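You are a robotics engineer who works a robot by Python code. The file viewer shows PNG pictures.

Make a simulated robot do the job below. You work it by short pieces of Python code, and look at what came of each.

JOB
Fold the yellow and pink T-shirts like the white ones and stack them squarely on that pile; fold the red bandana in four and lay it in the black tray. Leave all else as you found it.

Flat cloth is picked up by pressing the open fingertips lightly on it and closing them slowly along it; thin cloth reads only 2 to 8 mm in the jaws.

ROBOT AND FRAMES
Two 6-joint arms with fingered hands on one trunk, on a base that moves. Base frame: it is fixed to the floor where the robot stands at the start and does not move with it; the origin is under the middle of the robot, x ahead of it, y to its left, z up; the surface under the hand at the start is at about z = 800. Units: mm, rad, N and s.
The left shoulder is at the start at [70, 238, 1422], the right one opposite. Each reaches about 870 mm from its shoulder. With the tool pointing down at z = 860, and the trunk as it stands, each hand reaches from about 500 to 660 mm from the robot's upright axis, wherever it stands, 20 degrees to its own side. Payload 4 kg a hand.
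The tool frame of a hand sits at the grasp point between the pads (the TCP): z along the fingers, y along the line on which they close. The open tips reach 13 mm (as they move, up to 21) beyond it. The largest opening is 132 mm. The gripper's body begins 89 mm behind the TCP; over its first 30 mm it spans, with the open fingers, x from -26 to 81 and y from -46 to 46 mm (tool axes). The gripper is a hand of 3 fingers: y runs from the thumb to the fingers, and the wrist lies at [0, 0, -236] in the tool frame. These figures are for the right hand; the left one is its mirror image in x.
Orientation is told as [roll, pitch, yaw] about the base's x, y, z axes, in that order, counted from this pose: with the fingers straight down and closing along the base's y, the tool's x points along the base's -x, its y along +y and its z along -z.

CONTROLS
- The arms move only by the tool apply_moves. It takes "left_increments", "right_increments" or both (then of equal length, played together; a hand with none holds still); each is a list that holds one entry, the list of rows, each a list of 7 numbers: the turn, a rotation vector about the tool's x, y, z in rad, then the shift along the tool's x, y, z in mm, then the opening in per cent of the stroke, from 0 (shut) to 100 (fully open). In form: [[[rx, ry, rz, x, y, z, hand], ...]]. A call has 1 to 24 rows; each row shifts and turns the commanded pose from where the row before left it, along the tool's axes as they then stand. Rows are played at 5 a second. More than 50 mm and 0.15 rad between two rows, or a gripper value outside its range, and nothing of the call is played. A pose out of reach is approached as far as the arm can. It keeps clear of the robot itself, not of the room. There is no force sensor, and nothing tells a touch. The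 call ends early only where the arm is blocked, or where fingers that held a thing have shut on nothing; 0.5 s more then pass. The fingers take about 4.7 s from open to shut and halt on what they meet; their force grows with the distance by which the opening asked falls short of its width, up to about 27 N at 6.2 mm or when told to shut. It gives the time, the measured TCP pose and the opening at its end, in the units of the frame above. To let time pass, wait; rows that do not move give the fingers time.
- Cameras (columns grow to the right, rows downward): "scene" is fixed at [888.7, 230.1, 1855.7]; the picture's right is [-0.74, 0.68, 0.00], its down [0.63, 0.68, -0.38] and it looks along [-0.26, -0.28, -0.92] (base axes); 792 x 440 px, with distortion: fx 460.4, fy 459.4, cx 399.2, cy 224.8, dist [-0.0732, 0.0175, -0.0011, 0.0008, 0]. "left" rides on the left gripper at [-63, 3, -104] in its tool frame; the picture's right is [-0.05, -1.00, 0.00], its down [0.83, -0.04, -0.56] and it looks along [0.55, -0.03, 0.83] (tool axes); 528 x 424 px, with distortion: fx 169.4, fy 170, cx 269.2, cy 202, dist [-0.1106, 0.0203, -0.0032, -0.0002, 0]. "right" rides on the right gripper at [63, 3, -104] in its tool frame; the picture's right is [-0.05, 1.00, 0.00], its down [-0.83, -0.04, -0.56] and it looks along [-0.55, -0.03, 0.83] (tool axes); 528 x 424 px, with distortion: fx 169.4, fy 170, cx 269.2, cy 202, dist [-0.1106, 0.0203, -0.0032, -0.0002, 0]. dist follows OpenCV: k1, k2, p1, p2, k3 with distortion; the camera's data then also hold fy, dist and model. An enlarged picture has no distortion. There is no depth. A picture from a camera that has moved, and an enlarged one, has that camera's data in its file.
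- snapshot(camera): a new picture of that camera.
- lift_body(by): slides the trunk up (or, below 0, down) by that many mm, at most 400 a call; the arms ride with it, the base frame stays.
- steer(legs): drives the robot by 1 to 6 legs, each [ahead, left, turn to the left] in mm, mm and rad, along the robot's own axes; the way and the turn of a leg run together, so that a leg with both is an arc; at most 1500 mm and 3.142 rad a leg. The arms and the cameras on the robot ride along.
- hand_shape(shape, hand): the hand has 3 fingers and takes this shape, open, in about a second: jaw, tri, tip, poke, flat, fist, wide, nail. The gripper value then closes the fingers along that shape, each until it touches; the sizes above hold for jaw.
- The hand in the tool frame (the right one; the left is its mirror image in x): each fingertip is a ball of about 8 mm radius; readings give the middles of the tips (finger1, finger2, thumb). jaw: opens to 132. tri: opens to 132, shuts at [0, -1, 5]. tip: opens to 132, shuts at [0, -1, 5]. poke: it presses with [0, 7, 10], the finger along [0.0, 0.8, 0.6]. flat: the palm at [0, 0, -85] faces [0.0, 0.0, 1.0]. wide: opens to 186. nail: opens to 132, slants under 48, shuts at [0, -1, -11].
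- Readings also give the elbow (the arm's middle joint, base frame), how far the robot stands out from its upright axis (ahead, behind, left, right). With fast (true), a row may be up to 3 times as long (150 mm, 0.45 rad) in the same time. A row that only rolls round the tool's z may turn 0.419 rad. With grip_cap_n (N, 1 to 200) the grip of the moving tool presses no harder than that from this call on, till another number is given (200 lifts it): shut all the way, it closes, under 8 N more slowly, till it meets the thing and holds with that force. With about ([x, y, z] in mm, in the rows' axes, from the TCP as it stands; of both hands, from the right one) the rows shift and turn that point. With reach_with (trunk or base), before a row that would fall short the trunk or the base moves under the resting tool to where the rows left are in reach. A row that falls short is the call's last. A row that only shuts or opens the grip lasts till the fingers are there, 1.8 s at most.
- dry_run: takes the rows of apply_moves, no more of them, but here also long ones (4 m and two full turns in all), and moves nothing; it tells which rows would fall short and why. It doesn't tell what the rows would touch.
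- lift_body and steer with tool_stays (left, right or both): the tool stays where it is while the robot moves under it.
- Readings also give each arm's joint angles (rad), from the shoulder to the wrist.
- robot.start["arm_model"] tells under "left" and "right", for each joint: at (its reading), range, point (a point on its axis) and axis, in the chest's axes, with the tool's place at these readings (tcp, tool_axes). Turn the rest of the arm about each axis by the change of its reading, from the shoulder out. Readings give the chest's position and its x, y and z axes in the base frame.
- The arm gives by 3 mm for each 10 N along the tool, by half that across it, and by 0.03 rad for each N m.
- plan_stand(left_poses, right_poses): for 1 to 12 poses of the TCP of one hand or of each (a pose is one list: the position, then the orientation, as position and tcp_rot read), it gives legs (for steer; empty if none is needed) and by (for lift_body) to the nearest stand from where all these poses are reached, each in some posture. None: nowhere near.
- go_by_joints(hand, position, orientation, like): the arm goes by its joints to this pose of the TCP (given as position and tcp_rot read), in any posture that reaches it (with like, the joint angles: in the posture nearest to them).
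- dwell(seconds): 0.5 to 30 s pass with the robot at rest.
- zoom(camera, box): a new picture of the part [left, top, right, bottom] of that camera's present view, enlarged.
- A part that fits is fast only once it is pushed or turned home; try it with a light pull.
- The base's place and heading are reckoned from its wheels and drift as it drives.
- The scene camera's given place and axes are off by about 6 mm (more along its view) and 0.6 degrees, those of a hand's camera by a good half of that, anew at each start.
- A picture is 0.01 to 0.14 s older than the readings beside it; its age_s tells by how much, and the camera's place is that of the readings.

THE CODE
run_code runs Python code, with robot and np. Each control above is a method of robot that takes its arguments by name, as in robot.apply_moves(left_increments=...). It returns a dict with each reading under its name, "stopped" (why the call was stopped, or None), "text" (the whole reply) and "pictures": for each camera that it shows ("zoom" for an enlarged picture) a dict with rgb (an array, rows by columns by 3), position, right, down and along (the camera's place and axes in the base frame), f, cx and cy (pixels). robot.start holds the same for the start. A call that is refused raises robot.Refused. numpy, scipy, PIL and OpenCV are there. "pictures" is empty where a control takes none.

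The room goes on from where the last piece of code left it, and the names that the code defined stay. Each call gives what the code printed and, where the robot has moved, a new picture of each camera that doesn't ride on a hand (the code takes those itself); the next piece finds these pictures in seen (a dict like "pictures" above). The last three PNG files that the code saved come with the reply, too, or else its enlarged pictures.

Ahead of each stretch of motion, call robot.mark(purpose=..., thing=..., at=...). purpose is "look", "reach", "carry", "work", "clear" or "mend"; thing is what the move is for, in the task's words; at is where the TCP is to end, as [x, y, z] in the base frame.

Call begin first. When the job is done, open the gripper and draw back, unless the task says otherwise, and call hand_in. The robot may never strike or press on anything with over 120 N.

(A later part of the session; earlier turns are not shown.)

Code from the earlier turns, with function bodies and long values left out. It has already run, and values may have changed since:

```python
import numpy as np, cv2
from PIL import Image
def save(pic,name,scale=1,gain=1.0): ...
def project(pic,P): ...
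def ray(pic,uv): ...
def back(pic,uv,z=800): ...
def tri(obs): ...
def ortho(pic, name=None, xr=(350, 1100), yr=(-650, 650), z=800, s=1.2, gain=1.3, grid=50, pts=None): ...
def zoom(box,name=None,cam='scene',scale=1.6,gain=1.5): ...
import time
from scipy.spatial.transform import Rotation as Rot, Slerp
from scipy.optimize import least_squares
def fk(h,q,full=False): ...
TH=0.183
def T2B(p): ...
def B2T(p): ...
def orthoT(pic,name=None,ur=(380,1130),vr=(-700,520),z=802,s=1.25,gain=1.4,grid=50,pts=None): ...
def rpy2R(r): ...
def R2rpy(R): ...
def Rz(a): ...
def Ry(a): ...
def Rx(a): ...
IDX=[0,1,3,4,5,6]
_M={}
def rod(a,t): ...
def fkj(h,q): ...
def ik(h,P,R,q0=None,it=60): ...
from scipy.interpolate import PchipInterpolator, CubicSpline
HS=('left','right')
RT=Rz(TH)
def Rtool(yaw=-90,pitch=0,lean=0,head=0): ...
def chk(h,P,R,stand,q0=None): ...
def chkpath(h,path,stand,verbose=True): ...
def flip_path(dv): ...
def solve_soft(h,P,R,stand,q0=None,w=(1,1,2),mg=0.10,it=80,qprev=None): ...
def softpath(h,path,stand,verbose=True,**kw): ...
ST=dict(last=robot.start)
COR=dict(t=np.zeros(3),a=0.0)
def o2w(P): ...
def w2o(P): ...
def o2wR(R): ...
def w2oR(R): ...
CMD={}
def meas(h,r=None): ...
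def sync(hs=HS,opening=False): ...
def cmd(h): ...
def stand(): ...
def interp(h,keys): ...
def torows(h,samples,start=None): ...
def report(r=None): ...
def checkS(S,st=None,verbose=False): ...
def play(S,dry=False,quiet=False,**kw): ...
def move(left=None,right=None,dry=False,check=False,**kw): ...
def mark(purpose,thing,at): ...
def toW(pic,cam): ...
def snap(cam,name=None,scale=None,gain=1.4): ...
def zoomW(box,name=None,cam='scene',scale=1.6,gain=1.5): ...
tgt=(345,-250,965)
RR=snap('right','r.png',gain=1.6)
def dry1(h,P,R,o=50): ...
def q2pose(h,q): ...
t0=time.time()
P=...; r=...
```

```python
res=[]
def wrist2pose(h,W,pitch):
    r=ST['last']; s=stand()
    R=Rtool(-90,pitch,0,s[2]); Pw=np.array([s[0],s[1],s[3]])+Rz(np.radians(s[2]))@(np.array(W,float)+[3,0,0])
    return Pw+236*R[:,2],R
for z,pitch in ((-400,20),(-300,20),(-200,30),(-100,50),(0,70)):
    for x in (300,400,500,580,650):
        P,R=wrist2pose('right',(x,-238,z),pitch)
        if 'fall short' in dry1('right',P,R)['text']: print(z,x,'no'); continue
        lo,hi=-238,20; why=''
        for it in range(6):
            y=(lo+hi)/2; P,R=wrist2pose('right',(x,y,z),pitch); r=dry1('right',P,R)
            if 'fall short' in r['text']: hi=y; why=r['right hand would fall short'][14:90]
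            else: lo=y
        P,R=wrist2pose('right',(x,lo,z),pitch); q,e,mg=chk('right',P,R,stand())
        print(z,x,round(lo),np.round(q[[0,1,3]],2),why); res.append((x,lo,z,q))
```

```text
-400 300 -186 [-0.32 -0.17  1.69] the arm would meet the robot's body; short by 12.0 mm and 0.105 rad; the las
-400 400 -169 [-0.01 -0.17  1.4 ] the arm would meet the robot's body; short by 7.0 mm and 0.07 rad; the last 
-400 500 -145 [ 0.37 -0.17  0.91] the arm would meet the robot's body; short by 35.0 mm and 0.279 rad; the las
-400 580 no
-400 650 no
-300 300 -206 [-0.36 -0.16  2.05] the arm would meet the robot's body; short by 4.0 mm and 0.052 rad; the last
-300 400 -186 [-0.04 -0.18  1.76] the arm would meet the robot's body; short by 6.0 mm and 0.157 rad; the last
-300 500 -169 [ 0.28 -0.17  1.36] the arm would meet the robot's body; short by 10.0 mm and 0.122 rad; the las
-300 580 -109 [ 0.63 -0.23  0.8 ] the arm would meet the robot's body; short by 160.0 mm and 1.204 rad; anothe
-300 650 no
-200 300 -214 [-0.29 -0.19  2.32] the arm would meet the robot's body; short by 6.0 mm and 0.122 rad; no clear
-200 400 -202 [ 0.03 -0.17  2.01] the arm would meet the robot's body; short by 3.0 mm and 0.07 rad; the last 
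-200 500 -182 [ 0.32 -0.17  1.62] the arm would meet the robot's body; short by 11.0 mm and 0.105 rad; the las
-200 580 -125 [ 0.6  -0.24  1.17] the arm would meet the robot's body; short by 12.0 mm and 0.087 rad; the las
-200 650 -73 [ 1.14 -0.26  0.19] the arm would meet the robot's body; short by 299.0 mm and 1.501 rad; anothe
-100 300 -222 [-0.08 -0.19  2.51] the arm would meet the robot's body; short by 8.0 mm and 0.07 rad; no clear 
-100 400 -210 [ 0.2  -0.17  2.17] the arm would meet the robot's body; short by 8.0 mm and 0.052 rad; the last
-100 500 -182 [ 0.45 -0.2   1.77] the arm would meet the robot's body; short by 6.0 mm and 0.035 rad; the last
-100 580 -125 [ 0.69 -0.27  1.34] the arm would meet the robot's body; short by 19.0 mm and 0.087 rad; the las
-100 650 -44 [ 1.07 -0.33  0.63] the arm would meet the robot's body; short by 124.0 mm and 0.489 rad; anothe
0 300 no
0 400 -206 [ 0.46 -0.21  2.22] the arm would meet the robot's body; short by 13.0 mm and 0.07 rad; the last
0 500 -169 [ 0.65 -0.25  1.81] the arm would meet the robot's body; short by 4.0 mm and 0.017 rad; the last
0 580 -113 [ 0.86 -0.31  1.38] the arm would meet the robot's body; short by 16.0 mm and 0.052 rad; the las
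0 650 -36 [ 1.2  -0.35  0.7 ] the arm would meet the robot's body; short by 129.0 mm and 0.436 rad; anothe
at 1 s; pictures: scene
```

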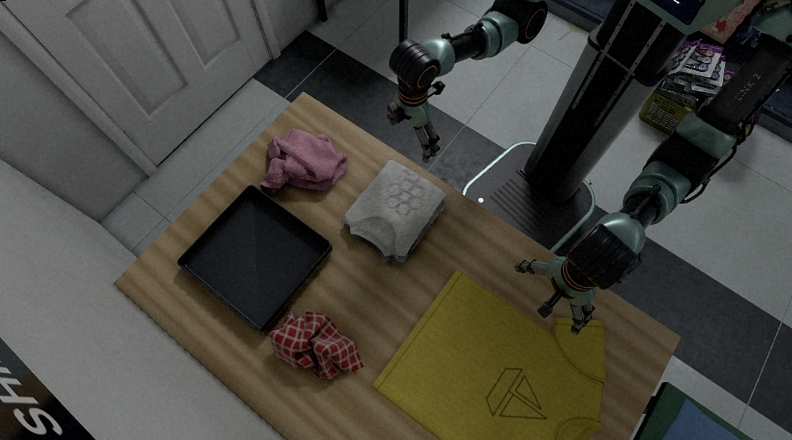

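```python
def q2lim(q1): return np.interp(q1,[0.35,0.45,0.62,0.70,0.86,1.07,1.2],[-0.16,-0.18,-0.22,-0.245,-0.29,-0.32,-0.34])
def chk(h,P,R,stand,q0=None):
    u,v,hd,cz=stand; Rr=Rz(np.radians(hd))
    p=Rr.T@(np.array(P,float)-np.array([u,v,cz]))-np.array([3,0,0])
    q,e,mg=ik(h,p,Rr.T@R,q0)
    mg[1]=min(mg[1],q[1]-q2lim(q[0]))
    return q,e,mg
def solve_soft(h,P,R,stand,q0=None,w=(1,1,2),mg=0.08,it=80,m2=0.025):
    u,v,hd,cz=stand; Rr=Rz(np.radians(hd)); m=_M[h]
    p0=Rr.T@(np.array(P,float)-np.array([u,v,cz]))-np.array([3,0,0]); R0=Rr.T@R
    lo=m['lo']+mg; hi=m['hi']-mg; lo=lo.copy(); lo[3]=0.40
    q=np.clip(np.array(m['at'] if q0 is None else q0,float),lo,hi); q[2]=0
    W=np.array(w,float)*40
    def f(x):
        q[IDX]=x; p,A,pts,axs=fkj(h,q)
        return np.r_[(p-p0)*3,W*Rot.from_matrix(R0.T@A).as_rotvec(),2000*min(0,q[1]-q2lim(q[0])-m2)]
    def jac(x):
        q[IDX]=x; p,A,pts,axs=fkj(h,q)
        J=np.array([np.r_[3*np.cross(axs[i],p-pts[i]),W*(R0.T@axs[i]),0] for i in IDX]).T
        if q[1]-q2lim(q[0])-m2<0: J[6,1]=2000; J[6,0]=-2000*(q2lim(q[0]+.01)-q2lim(q[0]-.01))/.02
        return J
    r=least_squares(f,np.clip(q[IDX],lo[IDX]+1e-4,hi[IDX]-1e-4),jac,bounds=(lo[IDX],hi[IDX]),max_nfev=it)
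    q[IDX]=r.x; p,A,pts,axs=fkj(h,q)
    return q.copy(),Rr@A,np.linalg.norm(p-p0),np.degrees(Rot.from_matrix(R0.T@A).as_rotvec())
np.set_printoptions(suppress=True,linewidth=170)
print('grasp')
for cz in (1240,1280,1320):
    softpath('left',[((975,322,812),Rtool(-90,0)),((975,322,870),Rtool(-90,0))],(330,160,0,cz));softpath('right',[((885,3,812),Rtool(-90,0)),((885,3,870),Rtool(-90,0))],(330,160,0,cz))
print('lift')
softpath('left',[((960,322,950),Rtool(-90,20)),((990,322,1120),Rtool(-90,50))],(330,160,0,1280));softpath('right',[((900,3,880),Rtool(-90,15)),((990,3,1030),Rtool(-90,45))],(330,160,0,1280))
print('lay')
L=[((990,322,1320),50),((860,322,1200),40),((730,322,1070),25),((680,322,990),10),((720,322,900),-10),((795,322,825),-20)]
Rr=[((990,3,1230),45),((860,3,1110),35),((730,3,980),15),((675,3,910),0),((670,3,860),-10),((700,3,825),-20)]
softpath('left',[(p,Rtool(-90,a)) for p,a in L],(330,160,0,1480));softpath('right',[(p,Rtool(-90,a)) for p,a in Rr],(330,160,0,1480));
print('half fold')
for hd in (0,-15):
  for cz in (1250,1350):
    s=(140,100+570*np.tan(np.radians(-hd)),hd,cz)
    softpath('left',[((790,100,812),Rtool(-90,0)),((790,100,930),Rtool(-90,0))],s,w=(4,1,2));softpath('right',[((640,100,812),Rtool(-90,0)),((640,100,930),Rtool(-90,0))],s,w=(4,1,2))
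```

```text
grasp
l [975 322 812] [ 0.86 -0.13  0.    0.77 -0.09 -1.64  0.1 ] e 0.0 dev [-0.  0. -0.] elb 1057
l [975 322 870] [ 0.88 -0.14  0.    0.92 -0.09 -1.81  0.09] e 0.0 dev [ 0. -0. -0.] elb 1062
r [885   3 812] [ 0.52 -0.17  0.    1.35 -0.11 -1.9   0.05] e 0.0 dev [ 2.  2. -0.] elb 981
r [885   3 870] [ 0.42 -0.15  0.    1.68 -0.   -1.93  0.05] e 0.2 dev [-10.   8.  -0.] elb 964
l [975 322 812] [ 0.89 -0.13  0.    0.59 -0.08 -1.49  0.11] e 0.0 dev [-0.  0.  0.] elb 1104
l [975 322 870] [ 0.86 -0.14  0.    0.82 -0.09 -1.69  0.09] e 0.0 dev [-0.  0. -0.] elb 1097
r [885   3 812] [ 0.49 -0.17  0.    1.26 -0.11 -1.78  0.06] e 0.0 dev [ 1.  2. -0.] elb 1017
r [885   3 870] [ 0.5  -0.17  0.    1.44 -0.08 -1.93  0.05] e 0.1 dev [-1.  4. -0.] elb 1018
l [975 322 812] [ 0.92 -0.12  0.    0.4  -0.07 -1.3   0.11] e 0.0 dev [-2. -0.  0.] elb 1153
l [975 322 870] [ 0.87 -0.13  0.    0.68 -0.08 -1.56  0.1 ] e 0.0 dev [ 0.  0. -0.] elb 1139
r [885   3 812] [ 0.48 -0.16  0.    1.16 -0.12 -1.66  0.07] e 0.0 dev [ 1.  1. -0.] elb 1054
r [885   3 870] [ 0.5  -0.17  0.    1.31 -0.11 -1.84  0.06] e 0.0 dev [ 1.  2. -0.] elb 1059
lift
l [960 322 950] [ 0.58 -0.19  0.    1.53 -0.15 -1.78  0.02] e 0.0 dev [ 1. -2. -0.] elb 1035
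l [ 990  322 1120] [ 0.62 -0.19  0.    1.89 -0.08 -1.68 -0.05] e 0.1 dev [ 2. -7. -0.] elb 1042
r [900   3 880] [ 0.41 -0.15  0.    1.6  -0.01 -1.8   0.02] e 0.1 dev [ 3.  7. -0.] elb 1002
r [ 990    3 1030] [ 0.5  -0.17  0.    1.79 -0.01 -1.56 -0.04] e 0.1 dev [ 3.  8. -0.] elb 1017
lay
l [ 990  322 1320] [ 0.62 -0.19  0.    1.89 -0.07 -1.68 -0.05] e 0.1 dev [ 2. -7. -0.] elb 1242
l [ 860  322 1200] [ 0.15 -0.14  0.    2.23  0.12 -1.71 -0.05] e 0.2 dev [  1. -13.  -0.] elb 1171
l [ 730  322 1070] [-0.28 -0.14  0.    2.31  0.14 -1.62 -0.08] e 0.2 dev [  1. -14.  -0.] elb 1167
l [680 322 990] [-0.31 -0.14  0.    2.13  0.1  -1.68 -0.05] e 0.2 dev [  1. -13.  -0.] elb 1169
l [720 322 900] [ 0.07 -0.14  0.    1.48 -0.03 -1.74  0.03] e 0.1 dev [ 1. -6. -0.] elb 1166
l [795 322 825] [ 0.62 -0.12  0.    0.4  -0.07 -1.31  0.11] e 0.1 dev [-4. -0.  0.] elb 1240
r [ 990    3 1230] [ 0.5  -0.17  0.    1.79 -0.01 -1.56 -0.04] e 0.1 dev [ 3.  8. -0.] elb 1217
r [ 860    3 1110] [ 0.05 -0.14  0.    2.06  0.11 -1.53 -0.08] e 0.2 dev [ 1. 13. -0.] elb 1165
r [730   3 980] [-0.22 -0.14  0.    2.01  0.1  -1.56 -0.06] e 0.2 dev [ 1. 13. -0.] elb 1164
r [675   3 910] [-0.21 -0.14  0.    1.8   0.05 -1.62 -0.02] e 0.1 dev [ 1. 11. -0.] elb 1163
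r [670   3 860] [-0.07 -0.14  0.    1.5  -0.   -1.63  0.02] e 0.1 dev [ 1.  7. -0.] elb 1162
r [700   3 825] [ 0.21 -0.14  0.    1.02 -0.06 -1.6   0.07] e 0.0 dev [ 1.  3. -0.] elb 1177
half fold
l [790 100 812] [ 1.01 -0.29  0.    0.4   0.1  -1.34  0.25] e 0.5 dev [ -2. -15.  -2.] elb 1113
l [790 100 930] [ 1.07 -0.3   0.    0.65  0.14 -1.71  0.25] e 0.5 dev [  2. -16.   2.] elb 1131
r [640 100 812] [ 0.29 -0.14  0.    1.39  0.75 -1.65  0.08] e 0.9 dev [ 1. 50. -2.] elb 955
r [640 100 930] [ 0.38 -0.14  0.    1.62  0.85 -1.88  0.28] e 1.2 dev [ 1. 53. -5.] elb 967
l [790 100 812] [ 0.81 -0.25  0.    0.4   0.17 -0.95  0.34] e 3.5 dev [-11. -22. -14.] elb 1160
l [790 100 930] [ 1.04 -0.29  0.    0.4   0.1  -1.39  0.24] e 0.2 dev [ -1. -14.  -0.] elb 1222
r [640 100 812] [ 0.33 -0.14  0.    1.06  0.68 -1.42 -0.1 ] e 0.8 dev [ 1. 46. -2.] elb 1060
r [640 100 930] [ 0.3  -0.14  0.    1.44  0.77 -1.69  0.11] e 1.0 dev [ 1. 51. -2.] elb 1056
l [790 100 812] [ 1.01 -0.27  0.    0.4   0.06 -1.3   0.5 ] e 0.4 dev [ -2. -13.  -1.] elb 1114
l [790 100 930] [ 1.2  -0.32  0.    0.43 -0.01 -1.62  0.55] e 0.3 dev [ 1. -6.  1.] elb 1170
r [640 100 812] [ 0.51 -0.17  0.    1.17  0.52 -1.81 -0.1 ] e 0.6 dev [ 1. 38. -2.] elb 990
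r [640 100 930] [ 0.48 -0.12  0.    1.51  0.81 -1.92  0.29] e 0.7 dev [-3. 49.  9.] elb 983
l [790 100 812] [ 0.81 -0.2   0.    0.4   0.27 -0.88  0.49] e 2.8 dev [ -7. -28. -14.] elb 1156
l [790 100 930] [ 1.05 -0.28  0.    0.4   0.02 -1.35  0.51] e 0.3 dev [ -1. -11.  -1.] elb 1224
r [640 100 812] [ 0.55 -0.18  0.    0.83  0.4  -1.52 -0.24] e 0.5 dev [ 1. 32. -2.] elb 1097
r [640 100 930] [ 0.52 -0.17  0.    1.21  0.53 -1.85 -0.08] e 0.7 dev [ 1. 39. -2.] elb 1092
at 1 s; pictures: none, as the robot has not moved
```

```python
def short(r): return any(('out of reach' in k) or ('short' in k) for k in r.keys()) or 'out of reach' in r['text']
def play(S,dry=False,quiet=False,**kw):
    n=max(len(s) for s in S.values())
    S={h:s+[s[-1]]*(n-len(s)) for h,s in S.items()}
    for i in range(0,n,24):
        a={h+'_increments':[torows(h,s[i:i+24])] for h,s in S.items()}
        d=robot.dry_run(**a)
        if dry or 'fall short' in d['text']:
            print('DRY:',[l for l in d['text'].split('\n') if 'fingertips' not in l])
            if not dry: raise RuntimeError('not played')
            return
        r=robot.apply_moves(**a,**kw); ST['last']=r
        for h,s in S.items():
            P,R,o=s[i:i+24][-1]; CMD[h]=[w2o(P),w2oR(R),o]
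        if r['stopped'] or short(r):
            print('STOPPED',r['text']); report(); sync(); raise RuntimeError('stopped')
    if not quiet: report()
    return r
def soften(h,s,st=None,w=(2,1,2),smooth=1.5,keep_end=False):
    """replace orientations by reachable ones, smoothly"""
    from scipy.ndimage import gaussian_filter1d
    st=st or stand(); q=np.array(ST['last'][h+'_joint angles']); D=[]
    for P,R,o in s:
        q,A,e,d=solve_soft(h,P,R,st,q,w=w,m2=0.035,mg=0.10)
        if e>2: print('soften',h,np.round(P),'e',round(e,1))
        D.append(np.radians(d))
    D=np.array(D)
    if smooth and len(D)>2:
        D2=gaussian_filter1d(np.vstack([np.zeros((1,3)),D]),smooth,axis=0,mode='nearest')[1:]; D2[-1]=D[-1]; D=D2
    return [(P,R@Rot.from_rotvec(d).as_matrix(),o) for (P,R,o),d in zip(s,D)]
def move(left=None,right=None,dry=False,check=False,soft=None,**kw):
    S={h:interp(h,k) for h,k in (('left',left),('right',right)) if k}
    if soft: S={h:soften(h,s,w=soft if isinstance(soft,tuple) else (2,1,2)) for h,s in S.items()}
    ok=checkS(S)
    if check: return S
    return play(S,dry,**kw)
def after_base(r,keep=()):
    old=ST['last']; ST['last']=r
    if r['stopped']: print('STOPPED',r['text'])
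    sync()
def drive(u,v,hd,**kw):
    s=stand(); d=Rz(-np.radians(s[2]))@np.array([u-s[0],v-s[1],0]); th=np.radians(hd-s[2])
    if abs(th)>1e-4:
        Vm=np.array([[np.sin(th),-(1-np.cos(th))],[1-np.cos(th),np.sin(th)]])/th; d=np.linalg.solve(Vm,d[:2])
    r=robot.steer(legs=[[float(d[0]),float(d[1]),float(th)]],**kw); after_base(r); report(); return r
def trunk(cz,**kw):
    r=robot.lift_body(by=float(cz-ST['last']['chest position'][2]),**kw); after_base(r); report(); return r
mark('reach','yellow T-shirt',(975,322,870))
r=drive(330,160,0)
```

```text
l [ 867.6  428.4 1011.5] err [0. 0. 0.] rot [0. 0. 0.] open 132.0 tips [[-12.0, 74.3, 5.3], [12.0, 73.8, 4.8], [-0.2, -74.8, 4.2]]
r [799.1 -26.4 956. ] err [0. 0. 0.] rot [0. 0. 0.] open 107.7 tips [[12.1, 63.4, 4.7], [-11.7, 62.4, 5.6], [-0.6, -64.8, 4.1]]
stand [ 319.1  156.9    0.1 1421.8] t 4.3 stopped None
at 4 s; pictures: scene
```

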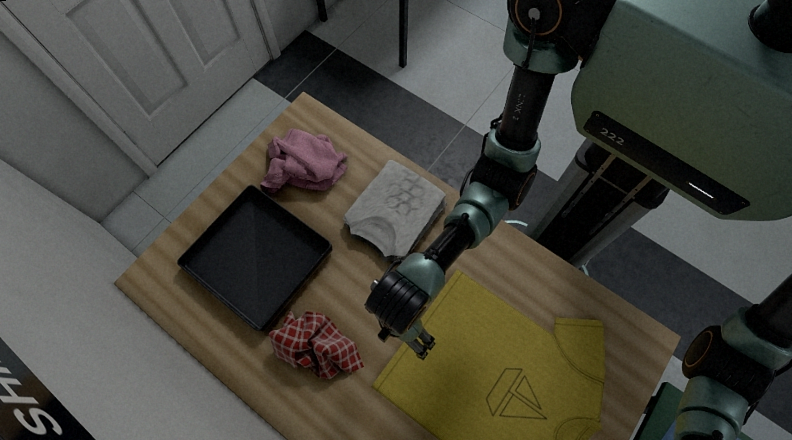

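```python
r=move(left=[(16,(955,325,1005),Rtool(-90,0),38)],right=[(16,(885,3,1005),Rtool(-90,0),38)],soft=True)
L1=snap('left','l.png');R1=snap('right','r.png')
a=ortho(L1,None,xr=(700,1120),yr=(-150,520),z=802,s=1.1,gain=1.4);b=ortho(R1,None,xr=(700,1120),yr=(-150,520),z=802,s=1.1,gain=1.4)
Image.fromarray(np.vstack([a,b])).save('o.png')
```

```text
left rows 16 max step 11.2 0.137 max dq 0.13 margin (np.float64(0.08), 0, [0.47, 0.08, 0.0, 1.5, 0.09, -1.93, 1.52])
right rows 16 max step 8.5 0.137 max dq 0.14 margin (np.float64(0.02), 0, [0.25, -0.14, 0.0, 1.64, -0.1, -1.9, -1.52])
l [ 952.6  324.5 1006.4] err [-2.4 -0.5  1.4] rot [ 0.    -0.007  0.002] open 50.2 tips [[-11.8, 32.7, 4.6], [12.8, 33.1, 4.9], [-0.4, -34.3, 3.3]]
r [ 882.8    1.5 1006.6] err [-2.2 -1.5  1.6] rot [ 0.006  0.    -0.   ] open 50.0 tips [[11.9, 33.4, 5.8], [-11.7, 32.6, 5.6], [-0.3, -33.9, 3.8]]
stand [ 319.1  157.     0.1 1421.8] t 8.6 stopped None
at 9 s; pictures: scene, l.png, r.png, o.png
```

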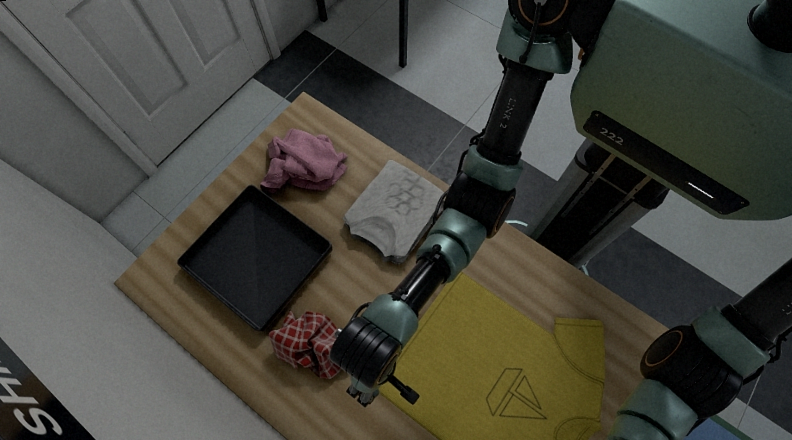

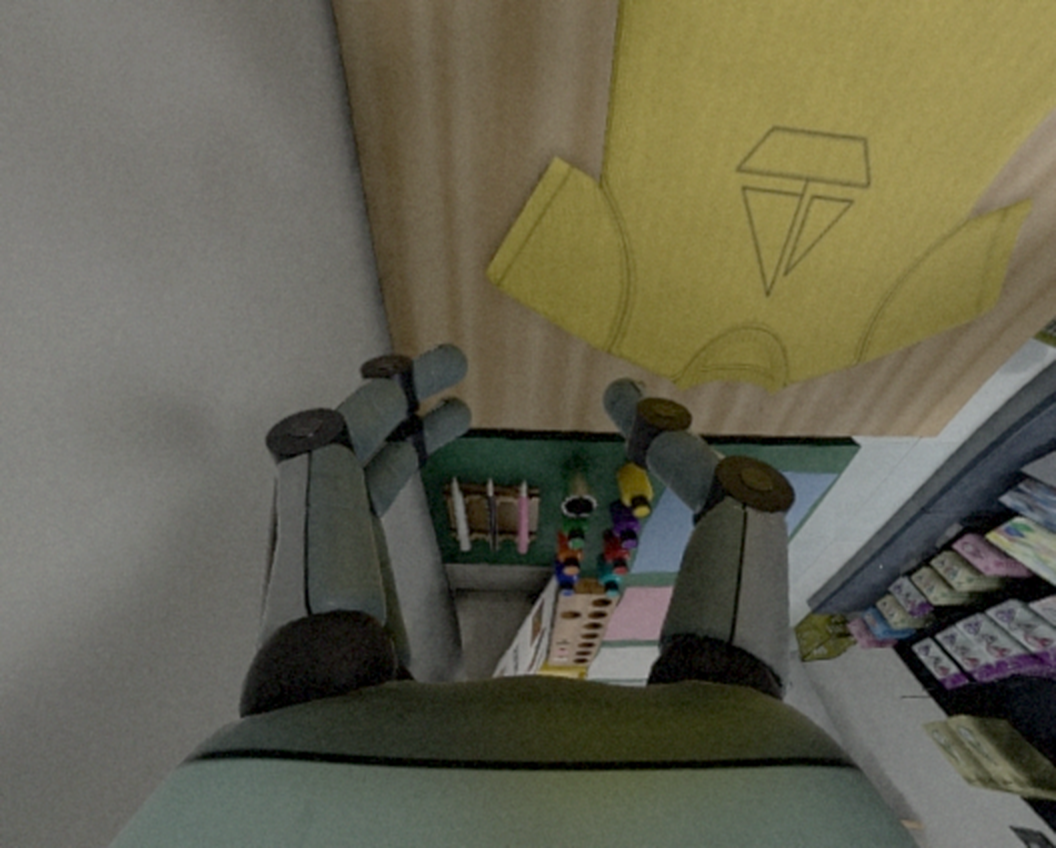

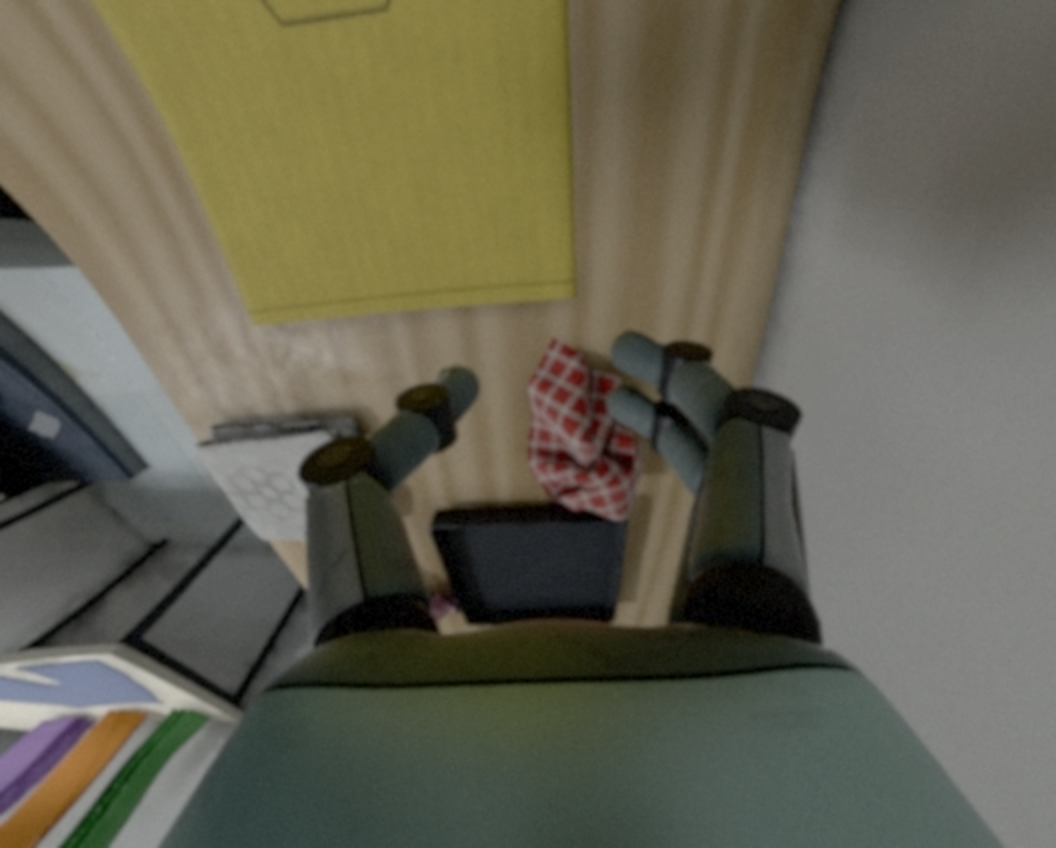

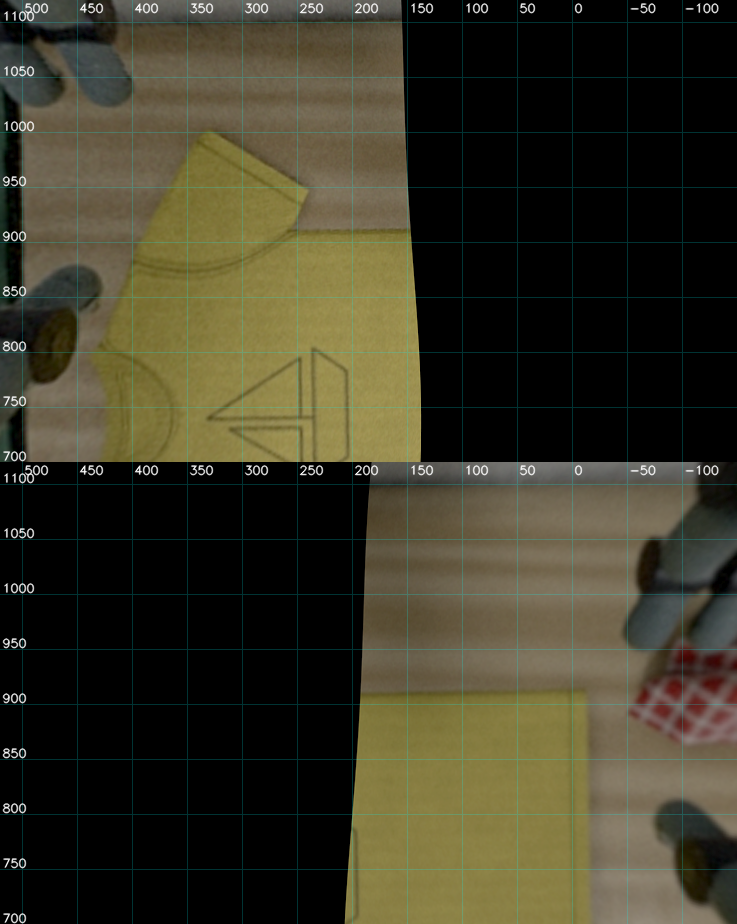

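```python
sync()
r=trunk(1292)
L2=snap('left','l.png');R2=snap('right','r.png')
a=ortho(L2,None,xr=(830,1050),yr=(180,480),z=802,s=2.2,gain=1.4,grid=20);b=ortho(R2,None,xr=(780,1000),yr=(-150,150),z=802,s=2.2,gain=1.4,grid=20)
Image.fromarray(np.hstack([a,b])).save('o.png')
```

```text
l [952.2 324.7 877.8] err [0. 0. 0.] rot [0. 0. 0.] open 50.2 tips [[-11.8, 32.7, 4.6], [12.8, 33.1, 4.9], [-0.4, -34.3, 3.3]]
r [882.2   2.2 877.9] err [0. 0. 0.] rot [0. 0. 0.] open 50.0 tips [[11.9, 33.4, 5.8], [-11.7, 32.6, 5.6], [-0.3, -33.9, 3.8]]
stand [ 319.1  157.     0.1 1292.1] t 10.8 stopped None
at 11 s; pictures: scene, l.png, r.png, o.png
```

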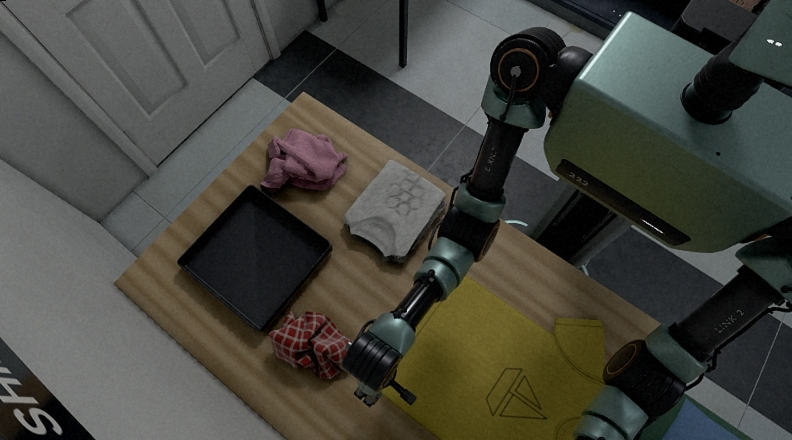

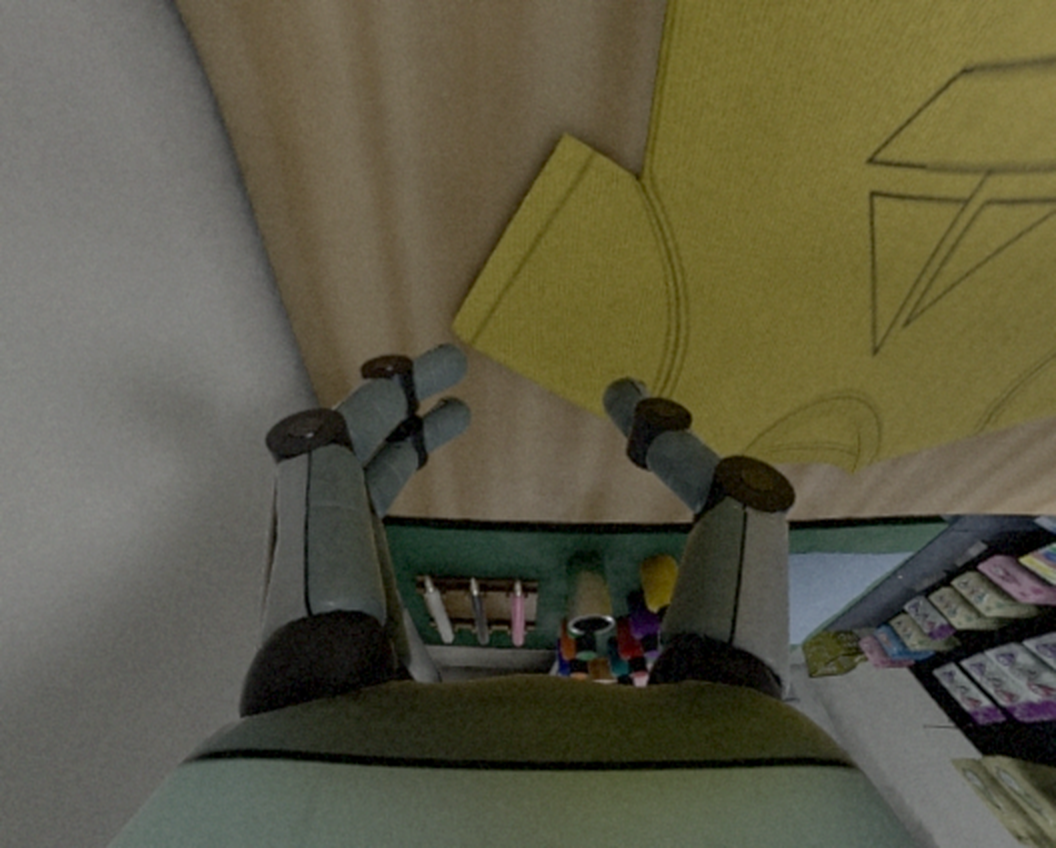

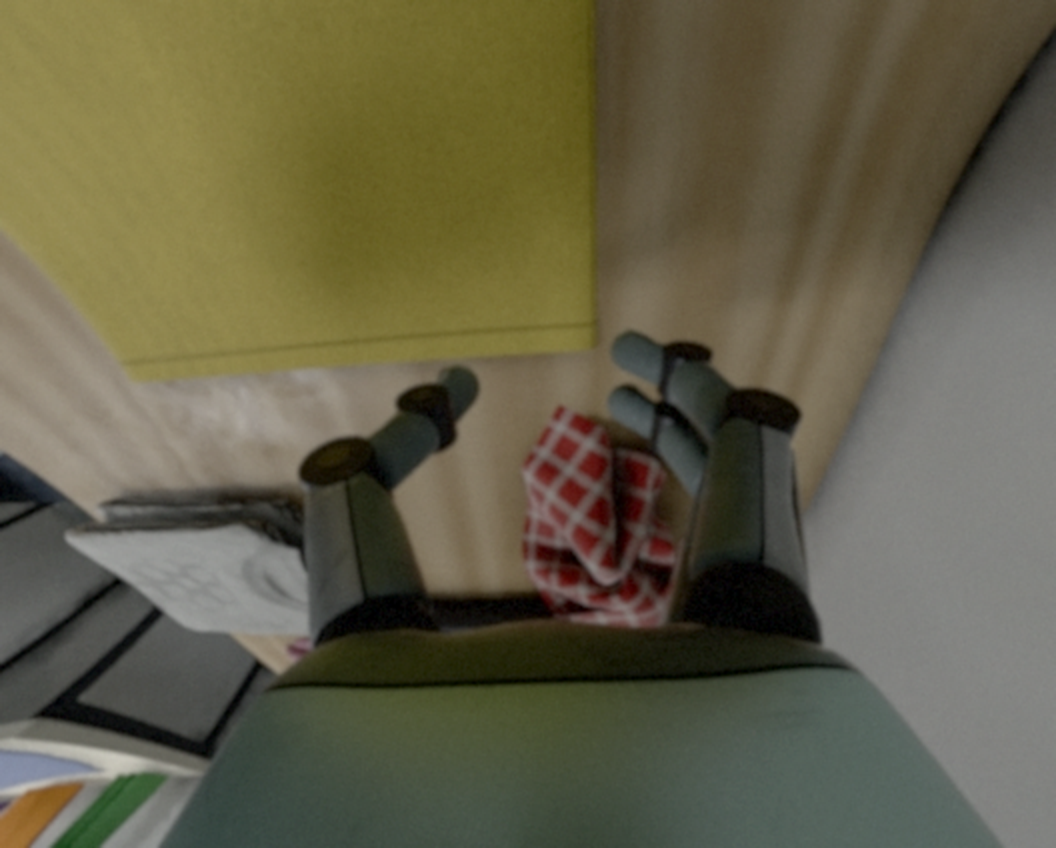

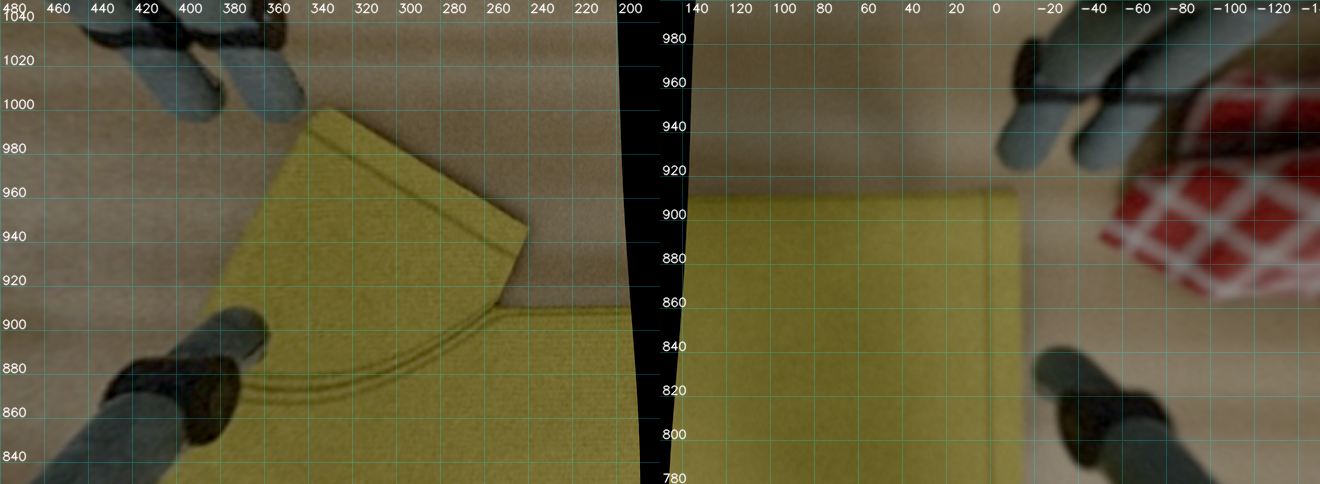

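```python
for obs in ([(L1,[768,295]),(L2,[875,355])],[(L1,[738,170]),(L2,[868,162])],[(L1,[742,187]),(L2,[872,192])],[(L1,[786,276]),(L2,[905,327])],[(L1,[557,156]),(L2,[566,133])],[(R1,[253,324]),(R2,[133,381])],[(R1,[575,298]),(R2,[596,350])]):
    P,e=tri([(pc,(np.array(u)+.5)/2-.5) for pc,u in obs]); print(np.round(P,1),e)
for h,pc in (('left',L2),('right',R2)):
    P,R=meas(h); print(np.round(2*project(pc,P+np.array(ST['last'][h+'_fingertips'])@R.T)))
z=zoomW([190,150,360,250],'z1.png',cam='left')
```

```text
[740.4 330.4 804.4] [array([-0.1,  0.1]), array([ 0.1, -0.1])]
[801.4 235.7 801.1] [array([ 0., -0.]), array([0., 0.])]
[796.9 247.4 806.2] [array([-0. ,  0.1]), array([ 0.1, -0.1])]
[727.4 312.1 801.6] [array([-0., -0.]), array([ 0., -0.])]
[945.3 238.8 795.1] [array([-0.1, -0. ]), array([0.1, 0.1])]
[580.9 -19.3 795.5] [array([0.4, 0.5]), array([-0.7, -0.7])]
[913.  -13.1 803.8] [array([ 0.2, -0.1]), array([-0.3,  0.1])]
[[448. 353.]
 [454. 410.]
 [633. 391.]]
[[631. 347.]
 [623. 403.]
 [449. 388.]]
at 11 s; pictures: z1.png
```

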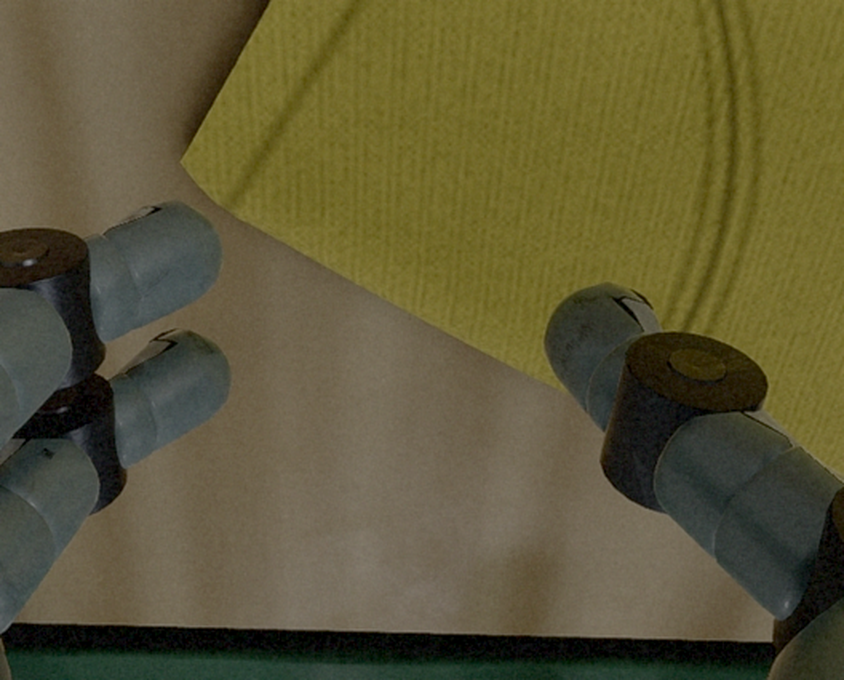

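```python
mark('reach','yellow T-shirt, far sleeve and hem corner',(961,331,813))
r=move(left=[(5,(961,331,830),Rtool(-90,1.5),30),(4,(961,331,813),None,30)],right=[(5,(880,10,830),Rtool(-90,1.5),30),(4,(880,10,813),None,30)])
z=zoomW([190,130,360,250],'z1.png',cam='left');z=zoomW([190,130,360,250],'z2.png',cam='right')
```

```text
left rows 9 max step 12.2 0.007 max dq 0.05 margin (np.float64(0.14), 0, [0.8, -0.13, 0.0, 0.91, -0.09, -1.71, 0.08])
right rows 9 max step 12.1 0.019 max dq 0.04 margin (np.float64(-0.02), 5, [0.48, -0.21, 0.0, 1.28, -0.19, -1.74, 0.06])
l [961.3 330.8 815.5] err [ 0.3 -0.2  2.5] rot [0.003 0.001 0.001] open 40.0 tips [[-11.4, 28.2, 5.7], [11.9, 28.3, 5.1], [0.2, -29.0, 3.4]]
r [880.3   9.8 815.7] err [ 0.3 -0.2  2.7] rot [-0.004  0.002  0.002] open 40.2 tips [[11.9, 29.0, 5.2], [-12.4, 27.9, 5.5], [-0.5, -27.9, 4.5]]
stand [ 319.1  157.     0.1 1292.3] t 13.1 stopped None
at 13 s; pictures: scene, z1.png, z2.png
```

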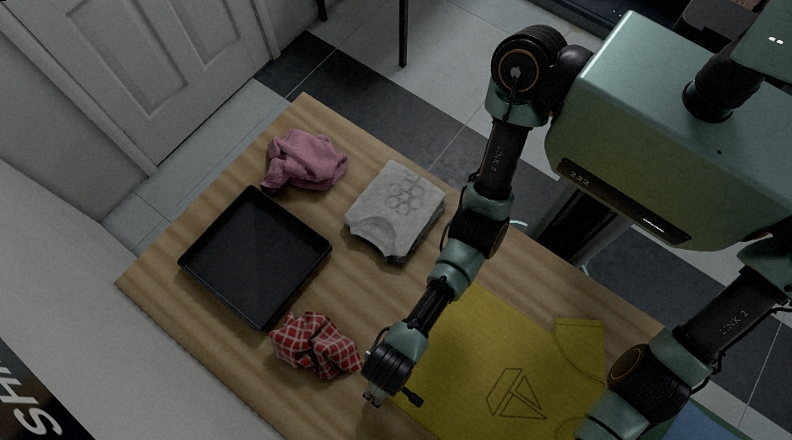

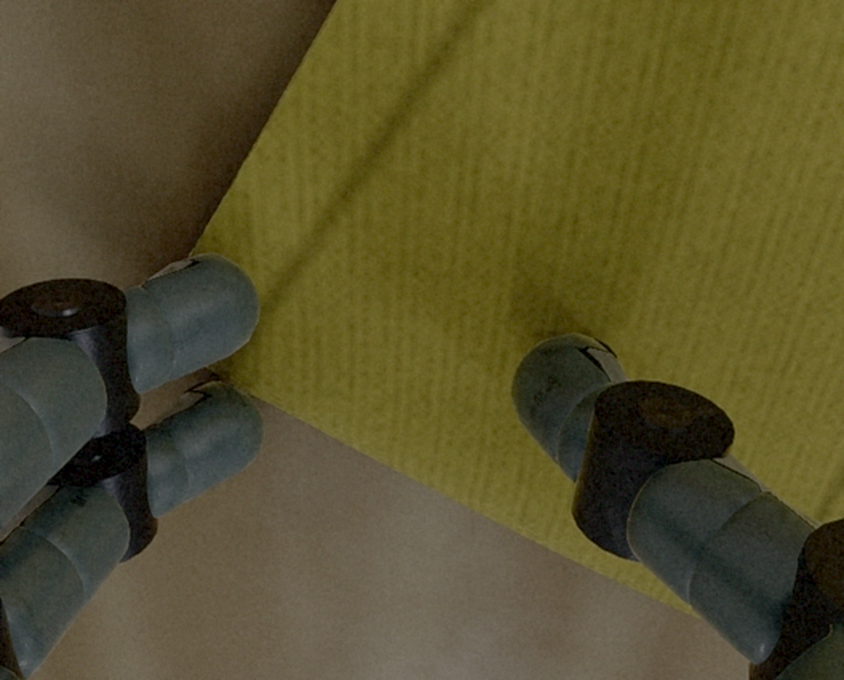

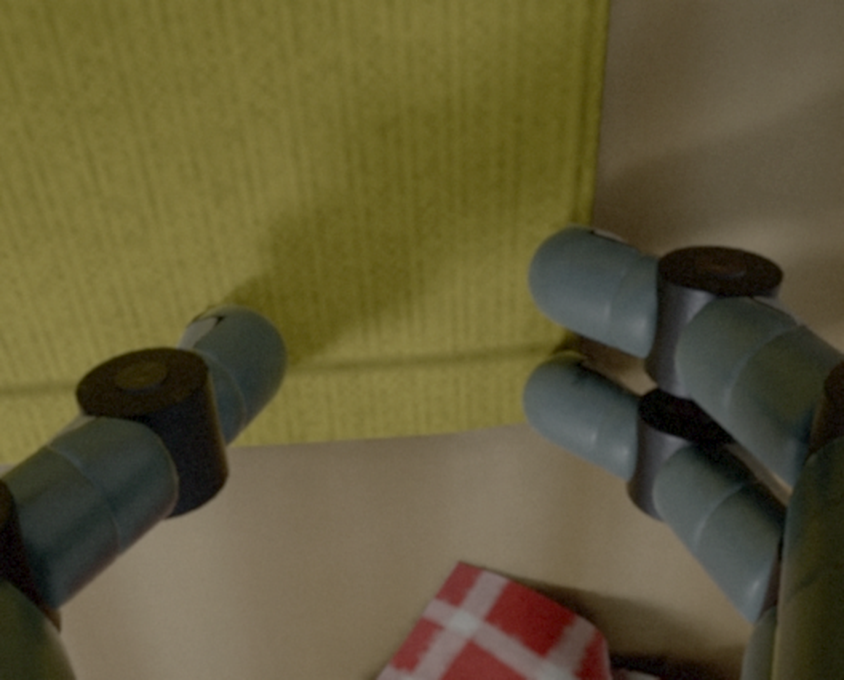

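```python
mark('work','yellow T-shirt, pinch',(961,331,813))
r=move(left=[(9,None,None,0),(1,None,None,0)],right=[(9,None,None,0),(1,None,None,0)])
z=zoomW([190,130,360,250],'z1.png',cam='left');z=zoomW([190,130,360,250],'z2.png',cam='right')
```

```text
left rows 10 max step 0.0 0.0 max dq 0 margin (np.float64(0.17), 0, [0.83, -0.11, 0.0, 0.67, -0.08, -1.48, 0.09])
right rows 10 max step 0.0 0.0 max dq 0 margin (np.float64(-0.02), 0, [0.47, -0.2, 0.0, 1.25, -0.18, -1.71, 0.07])
l [961.3 331.  813.1] err [ 0.3 -0.   0.1] rot [0.002 0.    0.002] open 5.9 tips [[-12.2, 7.1, 2.2], [11.8, 5.4, 3.4], [-0.4, -5.4, 0.6]]
r [880.7   9.8 813.5] err [ 0.7 -0.2  0.5] rot [-0.004 -0.002  0.002] open 7.3 tips [[11.6, 6.9, 2.7], [-12.2, 6.8, 3.5], [0.2, -5.8, 1.1]]
stand [ 319.1  157.     0.1 1292.1] t 18.0 stopped None
at 19 s; pictures: scene, z1.png, z2.png
```

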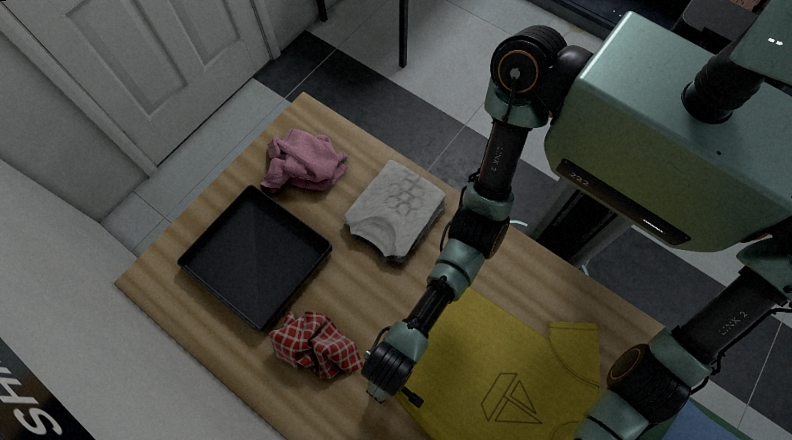

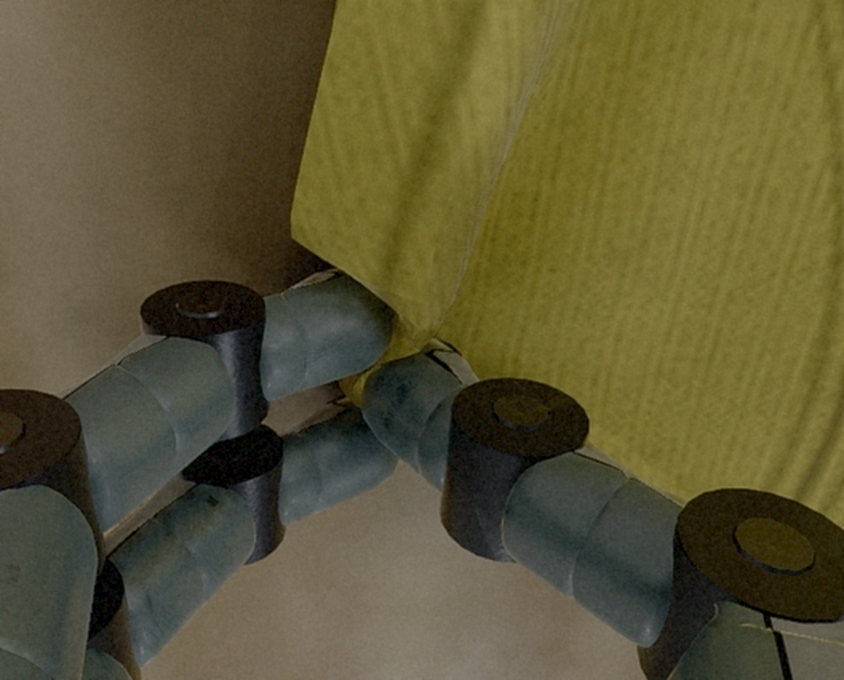

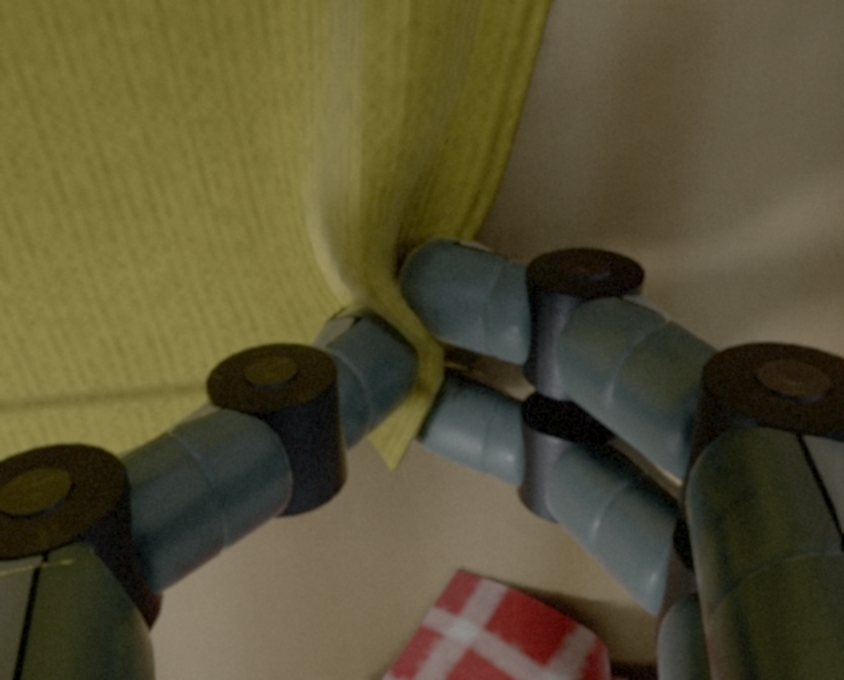

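```python
mark('work','yellow T-shirt, turn face down',(985,331,1150))
t0=time.time()
r=move(left=[(6,(950,331,880),Rtool(-90,10),0),(7,(955,331,1010),Rtool(-90,32),0),(8,(985,331,1150),Rtool(-90,55),0)],
       right=[(6,(880,10,845),Rtool(-90,8),0),(7,(925,10,935),Rtool(-90,28),0),(8,(985,10,1069),Rtool(-90,50),0)],soft=True)
print(time.time()-t0)
L3=snap('left','l.png');R3=snap('right','r.png');z=zoomW([330,230,700,440],'z1.png')
```

```text
left rows 21 max step 22.0 0.062 max dq 0.1 margin (np.float64(0.03), 10, [0.53, -0.16, 0.0, 1.63, -0.13, -1.72, -0.0])
right rows 21 max step 22.6 0.07 max dq 0.04 margin (np.float64(0.02), 0, [0.47, -0.17, 0.0, 1.27, -0.08, -1.72, 0.06])
l [ 985.6  329.6 1150. ] err [ 0.6 -1.4  0. ] rot [-0.001 -0.001 -0.003] open 5.4 tips [[-12.2, 7.1, 2.2], [11.7, 3.8, 2.3], [-0.4, -5.4, 0.6]]
r [ 985.5    9.7 1068. ] err [ 0.5 -0.3 -1. ] rot [-0.002 -0.    -0.002] open 6.2 tips [[11.6, 6.9, 2.7], [-12.2, 6.8, 3.5], [0.4, -5.5, 0.9]]
stand [ 319.1  157.     0.1 1292.1] t 24.1 stopped None
20.773939609527588
at 25 s; pictures: scene, l.png, r.png, z1.png
```

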